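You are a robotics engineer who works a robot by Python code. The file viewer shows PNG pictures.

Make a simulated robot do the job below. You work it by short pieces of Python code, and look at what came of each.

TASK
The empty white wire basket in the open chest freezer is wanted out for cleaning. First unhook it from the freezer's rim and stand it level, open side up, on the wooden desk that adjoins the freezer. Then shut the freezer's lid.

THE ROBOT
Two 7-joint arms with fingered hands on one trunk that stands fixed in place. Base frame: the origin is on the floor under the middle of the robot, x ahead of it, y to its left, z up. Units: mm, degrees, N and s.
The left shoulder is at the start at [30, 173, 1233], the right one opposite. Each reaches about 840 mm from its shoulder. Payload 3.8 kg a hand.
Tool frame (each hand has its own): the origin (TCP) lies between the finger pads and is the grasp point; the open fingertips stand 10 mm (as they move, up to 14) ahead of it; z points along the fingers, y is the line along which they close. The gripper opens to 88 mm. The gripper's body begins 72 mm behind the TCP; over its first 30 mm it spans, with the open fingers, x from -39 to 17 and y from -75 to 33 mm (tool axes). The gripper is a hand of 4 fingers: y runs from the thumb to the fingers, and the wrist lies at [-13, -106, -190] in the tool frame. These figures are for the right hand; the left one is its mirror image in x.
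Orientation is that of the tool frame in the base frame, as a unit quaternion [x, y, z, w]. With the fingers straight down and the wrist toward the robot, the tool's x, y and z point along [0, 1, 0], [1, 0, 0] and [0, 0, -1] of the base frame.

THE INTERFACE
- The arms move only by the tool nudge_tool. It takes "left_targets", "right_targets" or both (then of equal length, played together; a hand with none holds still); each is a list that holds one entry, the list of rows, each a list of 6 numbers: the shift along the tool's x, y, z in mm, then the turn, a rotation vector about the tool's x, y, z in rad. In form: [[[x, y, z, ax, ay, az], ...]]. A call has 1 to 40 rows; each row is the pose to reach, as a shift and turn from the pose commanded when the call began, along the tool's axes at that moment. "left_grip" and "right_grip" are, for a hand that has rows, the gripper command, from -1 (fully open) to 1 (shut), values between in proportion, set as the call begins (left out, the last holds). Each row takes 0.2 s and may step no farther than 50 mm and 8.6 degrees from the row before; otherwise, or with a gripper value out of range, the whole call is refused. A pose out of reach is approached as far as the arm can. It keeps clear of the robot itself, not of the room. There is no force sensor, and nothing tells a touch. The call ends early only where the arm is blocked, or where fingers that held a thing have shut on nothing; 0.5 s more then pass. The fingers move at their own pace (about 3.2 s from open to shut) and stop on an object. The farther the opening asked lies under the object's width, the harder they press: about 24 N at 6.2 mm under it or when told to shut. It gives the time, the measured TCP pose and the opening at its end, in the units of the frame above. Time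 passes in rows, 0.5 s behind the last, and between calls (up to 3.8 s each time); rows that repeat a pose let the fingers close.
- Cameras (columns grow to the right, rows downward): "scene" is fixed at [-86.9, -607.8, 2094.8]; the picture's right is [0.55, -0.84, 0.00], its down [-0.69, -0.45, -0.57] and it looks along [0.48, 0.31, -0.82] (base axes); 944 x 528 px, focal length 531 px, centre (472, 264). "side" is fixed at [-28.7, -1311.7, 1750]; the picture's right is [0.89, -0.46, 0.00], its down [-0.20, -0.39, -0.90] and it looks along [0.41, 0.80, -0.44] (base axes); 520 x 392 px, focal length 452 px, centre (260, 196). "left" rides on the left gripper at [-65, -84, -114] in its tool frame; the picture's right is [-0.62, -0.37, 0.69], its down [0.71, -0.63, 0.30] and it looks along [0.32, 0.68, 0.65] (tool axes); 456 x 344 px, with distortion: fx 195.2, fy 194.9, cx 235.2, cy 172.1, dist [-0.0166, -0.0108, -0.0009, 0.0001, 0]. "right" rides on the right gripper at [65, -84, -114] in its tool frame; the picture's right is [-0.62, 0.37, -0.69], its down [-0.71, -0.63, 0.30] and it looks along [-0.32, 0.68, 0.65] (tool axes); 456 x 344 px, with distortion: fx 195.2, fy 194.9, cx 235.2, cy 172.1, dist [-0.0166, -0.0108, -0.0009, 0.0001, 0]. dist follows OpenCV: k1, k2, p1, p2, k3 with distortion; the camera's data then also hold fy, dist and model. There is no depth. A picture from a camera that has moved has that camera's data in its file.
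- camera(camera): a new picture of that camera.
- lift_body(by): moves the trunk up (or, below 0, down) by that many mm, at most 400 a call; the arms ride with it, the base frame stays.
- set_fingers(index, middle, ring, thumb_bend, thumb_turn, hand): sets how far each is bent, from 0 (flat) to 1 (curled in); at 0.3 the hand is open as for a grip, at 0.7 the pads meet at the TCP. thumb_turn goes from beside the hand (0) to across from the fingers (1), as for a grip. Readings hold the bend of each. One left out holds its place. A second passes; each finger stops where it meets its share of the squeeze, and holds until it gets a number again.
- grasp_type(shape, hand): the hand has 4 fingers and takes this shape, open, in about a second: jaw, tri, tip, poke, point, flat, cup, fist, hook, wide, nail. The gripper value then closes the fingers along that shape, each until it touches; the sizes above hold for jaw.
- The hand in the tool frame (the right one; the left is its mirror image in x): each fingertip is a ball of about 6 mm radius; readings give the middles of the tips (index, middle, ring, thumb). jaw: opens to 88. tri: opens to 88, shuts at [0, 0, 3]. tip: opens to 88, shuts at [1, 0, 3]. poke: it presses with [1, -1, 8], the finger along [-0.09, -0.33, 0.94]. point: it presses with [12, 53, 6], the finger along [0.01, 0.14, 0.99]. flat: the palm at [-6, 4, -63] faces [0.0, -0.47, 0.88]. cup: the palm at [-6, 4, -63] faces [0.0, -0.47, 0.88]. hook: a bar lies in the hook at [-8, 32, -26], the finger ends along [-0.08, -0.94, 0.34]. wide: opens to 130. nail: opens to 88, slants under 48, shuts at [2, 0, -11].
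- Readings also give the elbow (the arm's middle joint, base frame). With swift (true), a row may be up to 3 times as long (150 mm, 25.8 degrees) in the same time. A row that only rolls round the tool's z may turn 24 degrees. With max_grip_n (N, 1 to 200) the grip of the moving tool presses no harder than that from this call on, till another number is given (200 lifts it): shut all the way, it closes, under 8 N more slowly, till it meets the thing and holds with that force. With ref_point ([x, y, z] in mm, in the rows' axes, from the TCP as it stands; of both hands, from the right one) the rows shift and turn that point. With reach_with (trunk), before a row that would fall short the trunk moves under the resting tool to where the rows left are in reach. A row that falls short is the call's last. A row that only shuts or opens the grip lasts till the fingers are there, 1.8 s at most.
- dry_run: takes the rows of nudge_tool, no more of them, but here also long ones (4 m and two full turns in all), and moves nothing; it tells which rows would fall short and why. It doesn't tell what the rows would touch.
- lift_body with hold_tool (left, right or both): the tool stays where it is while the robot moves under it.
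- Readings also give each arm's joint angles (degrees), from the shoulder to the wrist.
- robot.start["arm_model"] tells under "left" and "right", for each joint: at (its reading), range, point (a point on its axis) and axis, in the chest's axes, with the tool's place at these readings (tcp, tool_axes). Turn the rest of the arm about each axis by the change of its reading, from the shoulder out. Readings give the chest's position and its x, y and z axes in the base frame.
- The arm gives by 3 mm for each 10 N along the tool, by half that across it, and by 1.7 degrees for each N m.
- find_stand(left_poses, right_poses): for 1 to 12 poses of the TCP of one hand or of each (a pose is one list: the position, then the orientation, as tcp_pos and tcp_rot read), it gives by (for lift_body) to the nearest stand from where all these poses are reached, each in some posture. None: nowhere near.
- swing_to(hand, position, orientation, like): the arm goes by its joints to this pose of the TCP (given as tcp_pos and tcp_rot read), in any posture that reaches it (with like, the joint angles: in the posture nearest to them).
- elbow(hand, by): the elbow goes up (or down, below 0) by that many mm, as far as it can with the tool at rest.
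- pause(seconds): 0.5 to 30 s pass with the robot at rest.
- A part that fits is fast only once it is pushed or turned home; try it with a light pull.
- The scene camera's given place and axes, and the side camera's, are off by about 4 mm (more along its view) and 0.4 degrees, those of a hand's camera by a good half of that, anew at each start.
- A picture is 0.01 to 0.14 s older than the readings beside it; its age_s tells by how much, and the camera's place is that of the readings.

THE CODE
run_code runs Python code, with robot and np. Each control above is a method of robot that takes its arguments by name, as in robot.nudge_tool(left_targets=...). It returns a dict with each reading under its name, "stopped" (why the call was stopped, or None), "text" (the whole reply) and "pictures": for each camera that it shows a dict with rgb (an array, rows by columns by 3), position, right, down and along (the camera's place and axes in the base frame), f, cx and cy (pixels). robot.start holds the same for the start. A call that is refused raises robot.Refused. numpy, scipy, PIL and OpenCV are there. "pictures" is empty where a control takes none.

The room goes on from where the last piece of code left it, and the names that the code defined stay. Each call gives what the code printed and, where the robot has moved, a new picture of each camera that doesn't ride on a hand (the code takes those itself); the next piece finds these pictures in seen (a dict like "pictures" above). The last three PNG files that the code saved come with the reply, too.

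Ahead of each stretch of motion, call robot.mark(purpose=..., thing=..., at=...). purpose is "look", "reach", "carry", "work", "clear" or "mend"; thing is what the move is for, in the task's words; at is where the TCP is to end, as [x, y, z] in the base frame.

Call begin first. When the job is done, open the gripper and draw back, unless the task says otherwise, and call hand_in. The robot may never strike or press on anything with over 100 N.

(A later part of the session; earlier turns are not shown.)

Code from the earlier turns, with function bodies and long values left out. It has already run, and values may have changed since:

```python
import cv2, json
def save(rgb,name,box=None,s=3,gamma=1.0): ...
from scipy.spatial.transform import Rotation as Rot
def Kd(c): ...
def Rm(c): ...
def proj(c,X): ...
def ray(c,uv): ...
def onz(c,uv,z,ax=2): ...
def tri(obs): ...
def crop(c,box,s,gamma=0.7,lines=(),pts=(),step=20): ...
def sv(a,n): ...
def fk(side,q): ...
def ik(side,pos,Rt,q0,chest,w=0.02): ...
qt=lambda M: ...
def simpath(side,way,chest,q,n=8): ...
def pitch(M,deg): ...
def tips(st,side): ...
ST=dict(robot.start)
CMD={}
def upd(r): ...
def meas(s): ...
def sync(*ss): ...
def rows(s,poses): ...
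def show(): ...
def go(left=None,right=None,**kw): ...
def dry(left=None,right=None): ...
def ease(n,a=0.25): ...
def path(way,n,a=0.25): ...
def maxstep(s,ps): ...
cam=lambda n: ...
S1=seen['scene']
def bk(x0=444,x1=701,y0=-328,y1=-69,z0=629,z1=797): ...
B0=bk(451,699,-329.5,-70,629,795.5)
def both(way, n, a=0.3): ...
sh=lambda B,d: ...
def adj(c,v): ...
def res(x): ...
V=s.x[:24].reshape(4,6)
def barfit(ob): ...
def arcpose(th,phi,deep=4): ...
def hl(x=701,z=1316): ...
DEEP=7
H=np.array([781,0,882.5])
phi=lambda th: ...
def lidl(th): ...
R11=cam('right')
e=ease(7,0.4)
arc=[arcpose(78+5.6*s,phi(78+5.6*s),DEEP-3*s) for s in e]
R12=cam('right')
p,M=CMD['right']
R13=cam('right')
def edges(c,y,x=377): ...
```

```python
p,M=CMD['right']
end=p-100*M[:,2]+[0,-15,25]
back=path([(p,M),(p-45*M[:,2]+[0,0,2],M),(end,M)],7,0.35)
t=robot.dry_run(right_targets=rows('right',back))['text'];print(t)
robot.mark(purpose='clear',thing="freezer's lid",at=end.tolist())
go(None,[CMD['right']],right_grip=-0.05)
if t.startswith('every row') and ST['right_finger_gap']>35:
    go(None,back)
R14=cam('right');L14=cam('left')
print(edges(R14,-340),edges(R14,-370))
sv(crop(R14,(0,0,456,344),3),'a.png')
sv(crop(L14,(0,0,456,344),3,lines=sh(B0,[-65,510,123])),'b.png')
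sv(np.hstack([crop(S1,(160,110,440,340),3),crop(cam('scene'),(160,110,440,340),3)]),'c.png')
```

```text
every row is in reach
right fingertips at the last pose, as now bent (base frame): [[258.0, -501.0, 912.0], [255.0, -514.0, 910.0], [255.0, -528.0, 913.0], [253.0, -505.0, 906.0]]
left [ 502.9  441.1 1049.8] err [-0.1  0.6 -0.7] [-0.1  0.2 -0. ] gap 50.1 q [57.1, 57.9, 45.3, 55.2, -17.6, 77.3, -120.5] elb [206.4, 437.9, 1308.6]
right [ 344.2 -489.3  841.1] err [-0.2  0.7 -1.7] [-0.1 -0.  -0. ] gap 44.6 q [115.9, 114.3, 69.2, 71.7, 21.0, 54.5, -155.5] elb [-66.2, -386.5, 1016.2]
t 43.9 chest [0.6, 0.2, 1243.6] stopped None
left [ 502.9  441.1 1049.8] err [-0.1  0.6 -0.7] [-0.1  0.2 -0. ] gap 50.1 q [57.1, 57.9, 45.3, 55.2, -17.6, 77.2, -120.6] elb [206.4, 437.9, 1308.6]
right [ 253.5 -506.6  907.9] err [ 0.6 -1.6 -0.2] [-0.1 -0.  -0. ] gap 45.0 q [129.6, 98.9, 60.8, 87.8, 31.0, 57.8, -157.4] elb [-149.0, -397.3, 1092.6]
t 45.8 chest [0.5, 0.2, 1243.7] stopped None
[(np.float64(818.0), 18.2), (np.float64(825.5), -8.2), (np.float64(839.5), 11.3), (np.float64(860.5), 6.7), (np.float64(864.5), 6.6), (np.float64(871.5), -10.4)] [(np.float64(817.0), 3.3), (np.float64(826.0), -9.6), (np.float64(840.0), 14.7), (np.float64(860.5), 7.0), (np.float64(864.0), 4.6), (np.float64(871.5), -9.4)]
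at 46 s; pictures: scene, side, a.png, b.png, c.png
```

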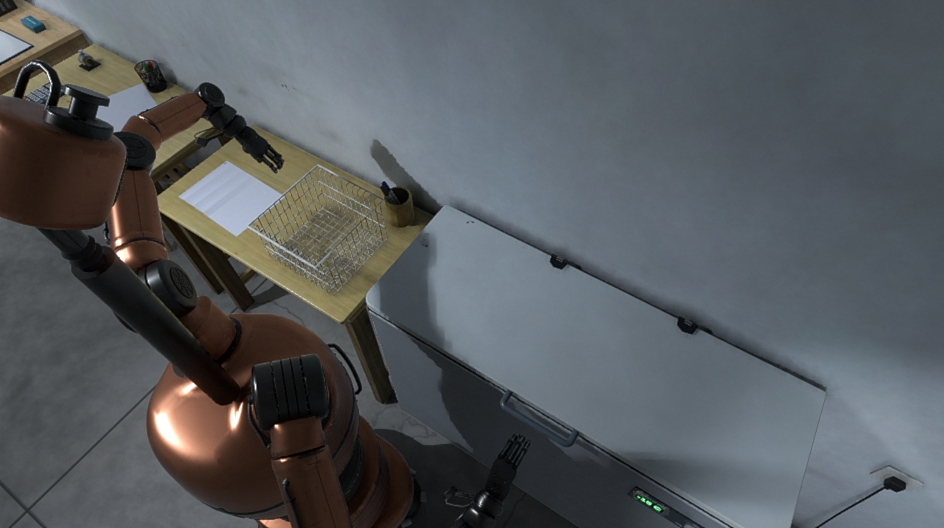

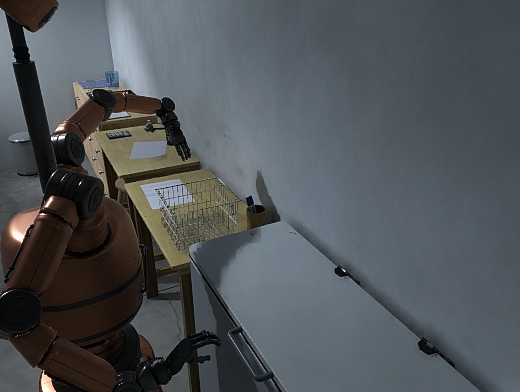

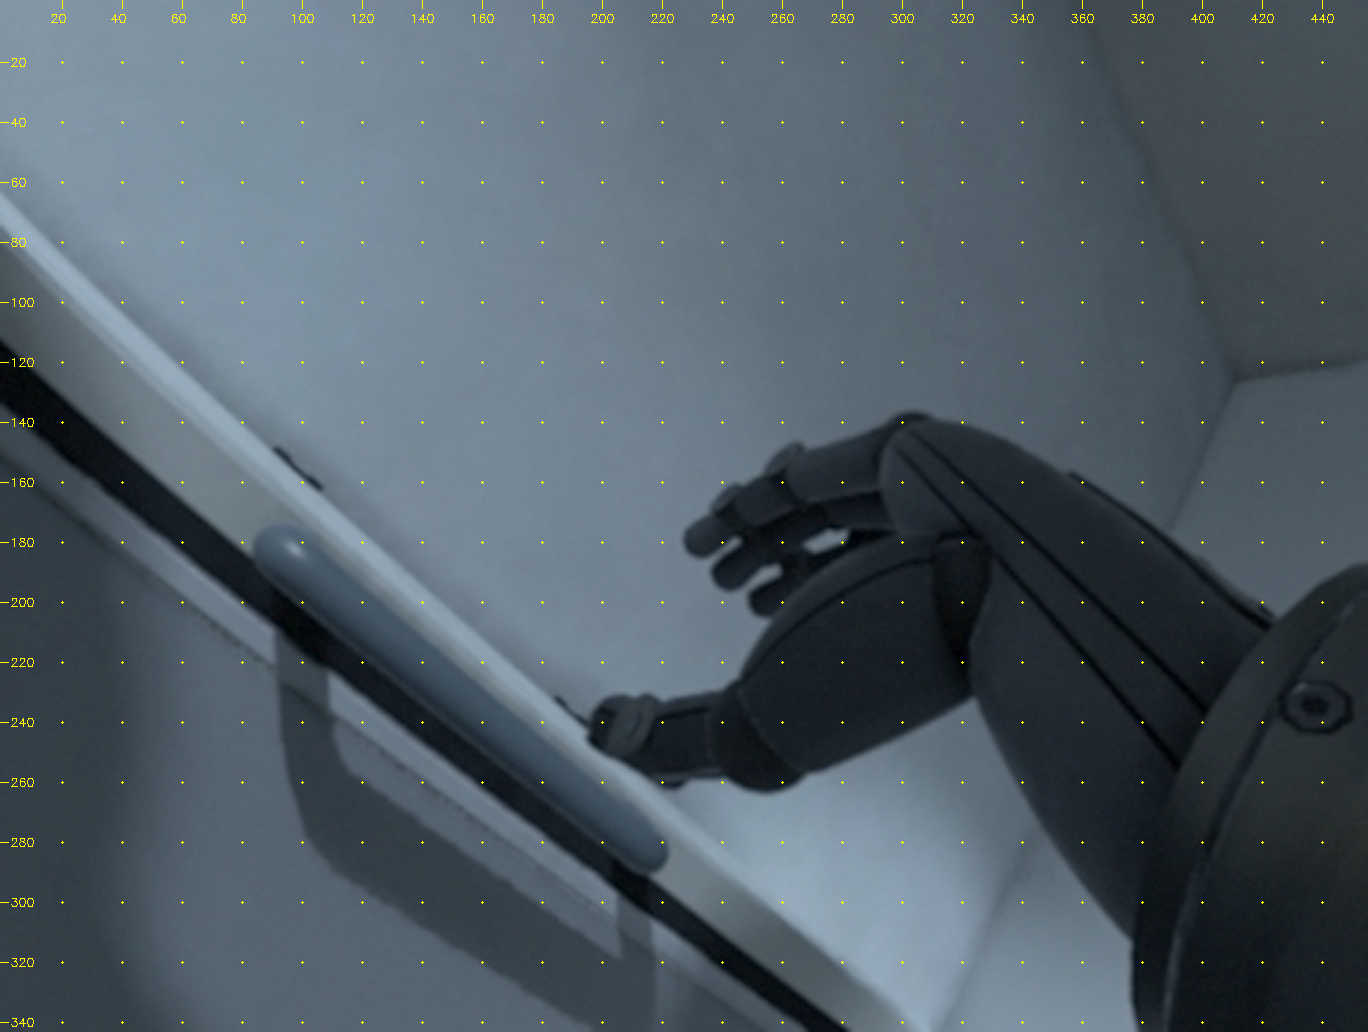

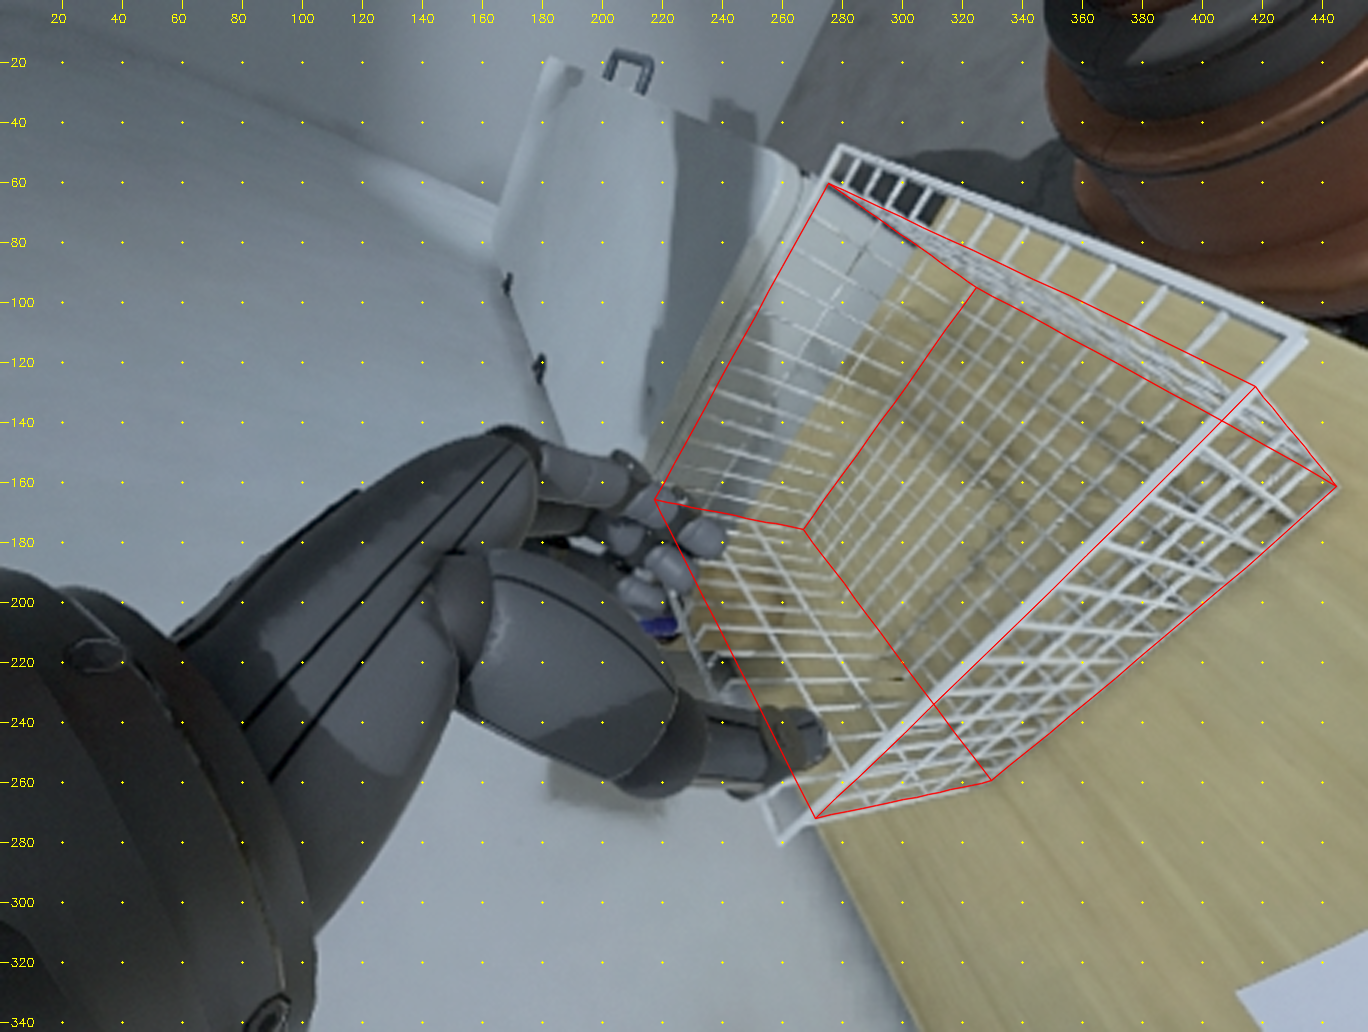

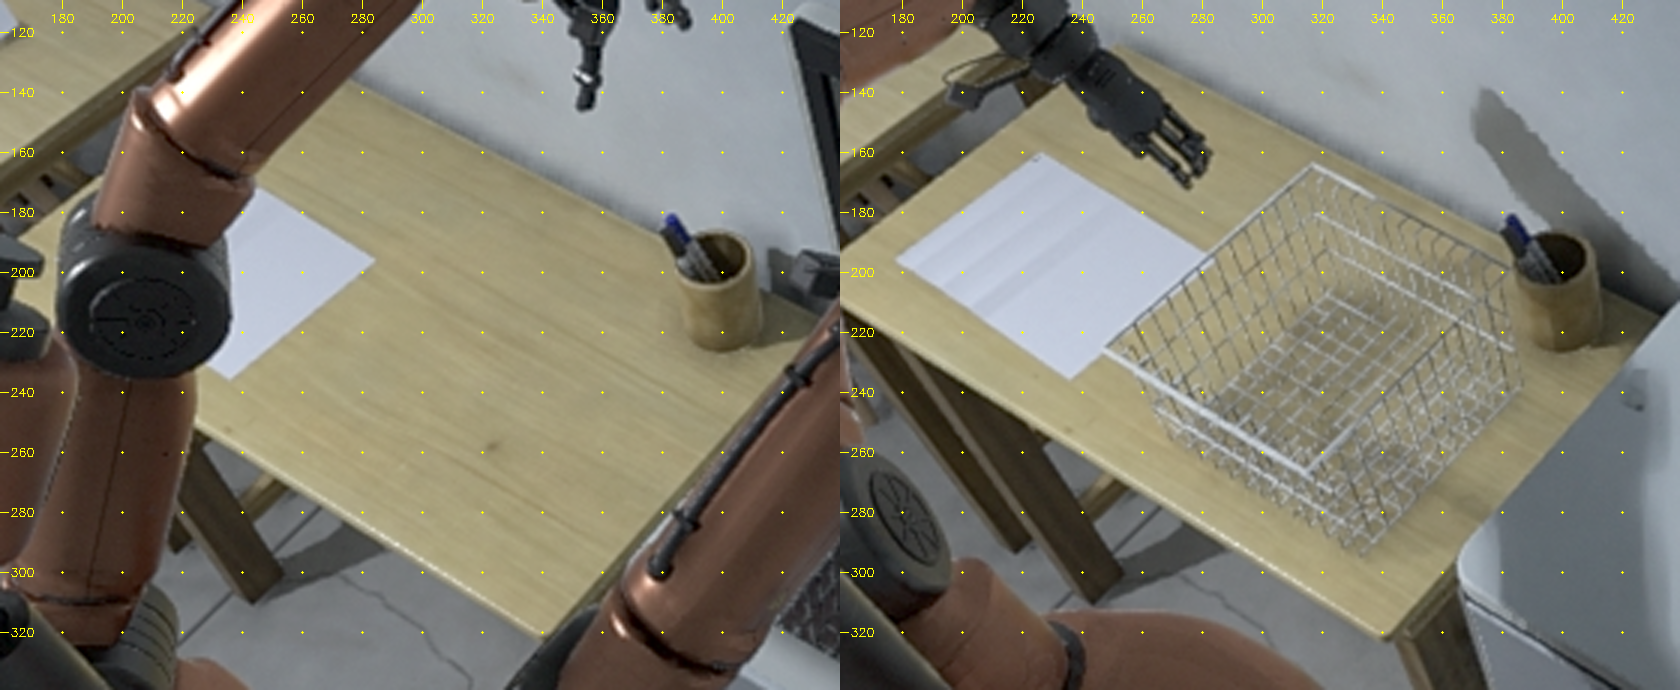

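Request:
hand_in()

```text
Handed in.
```

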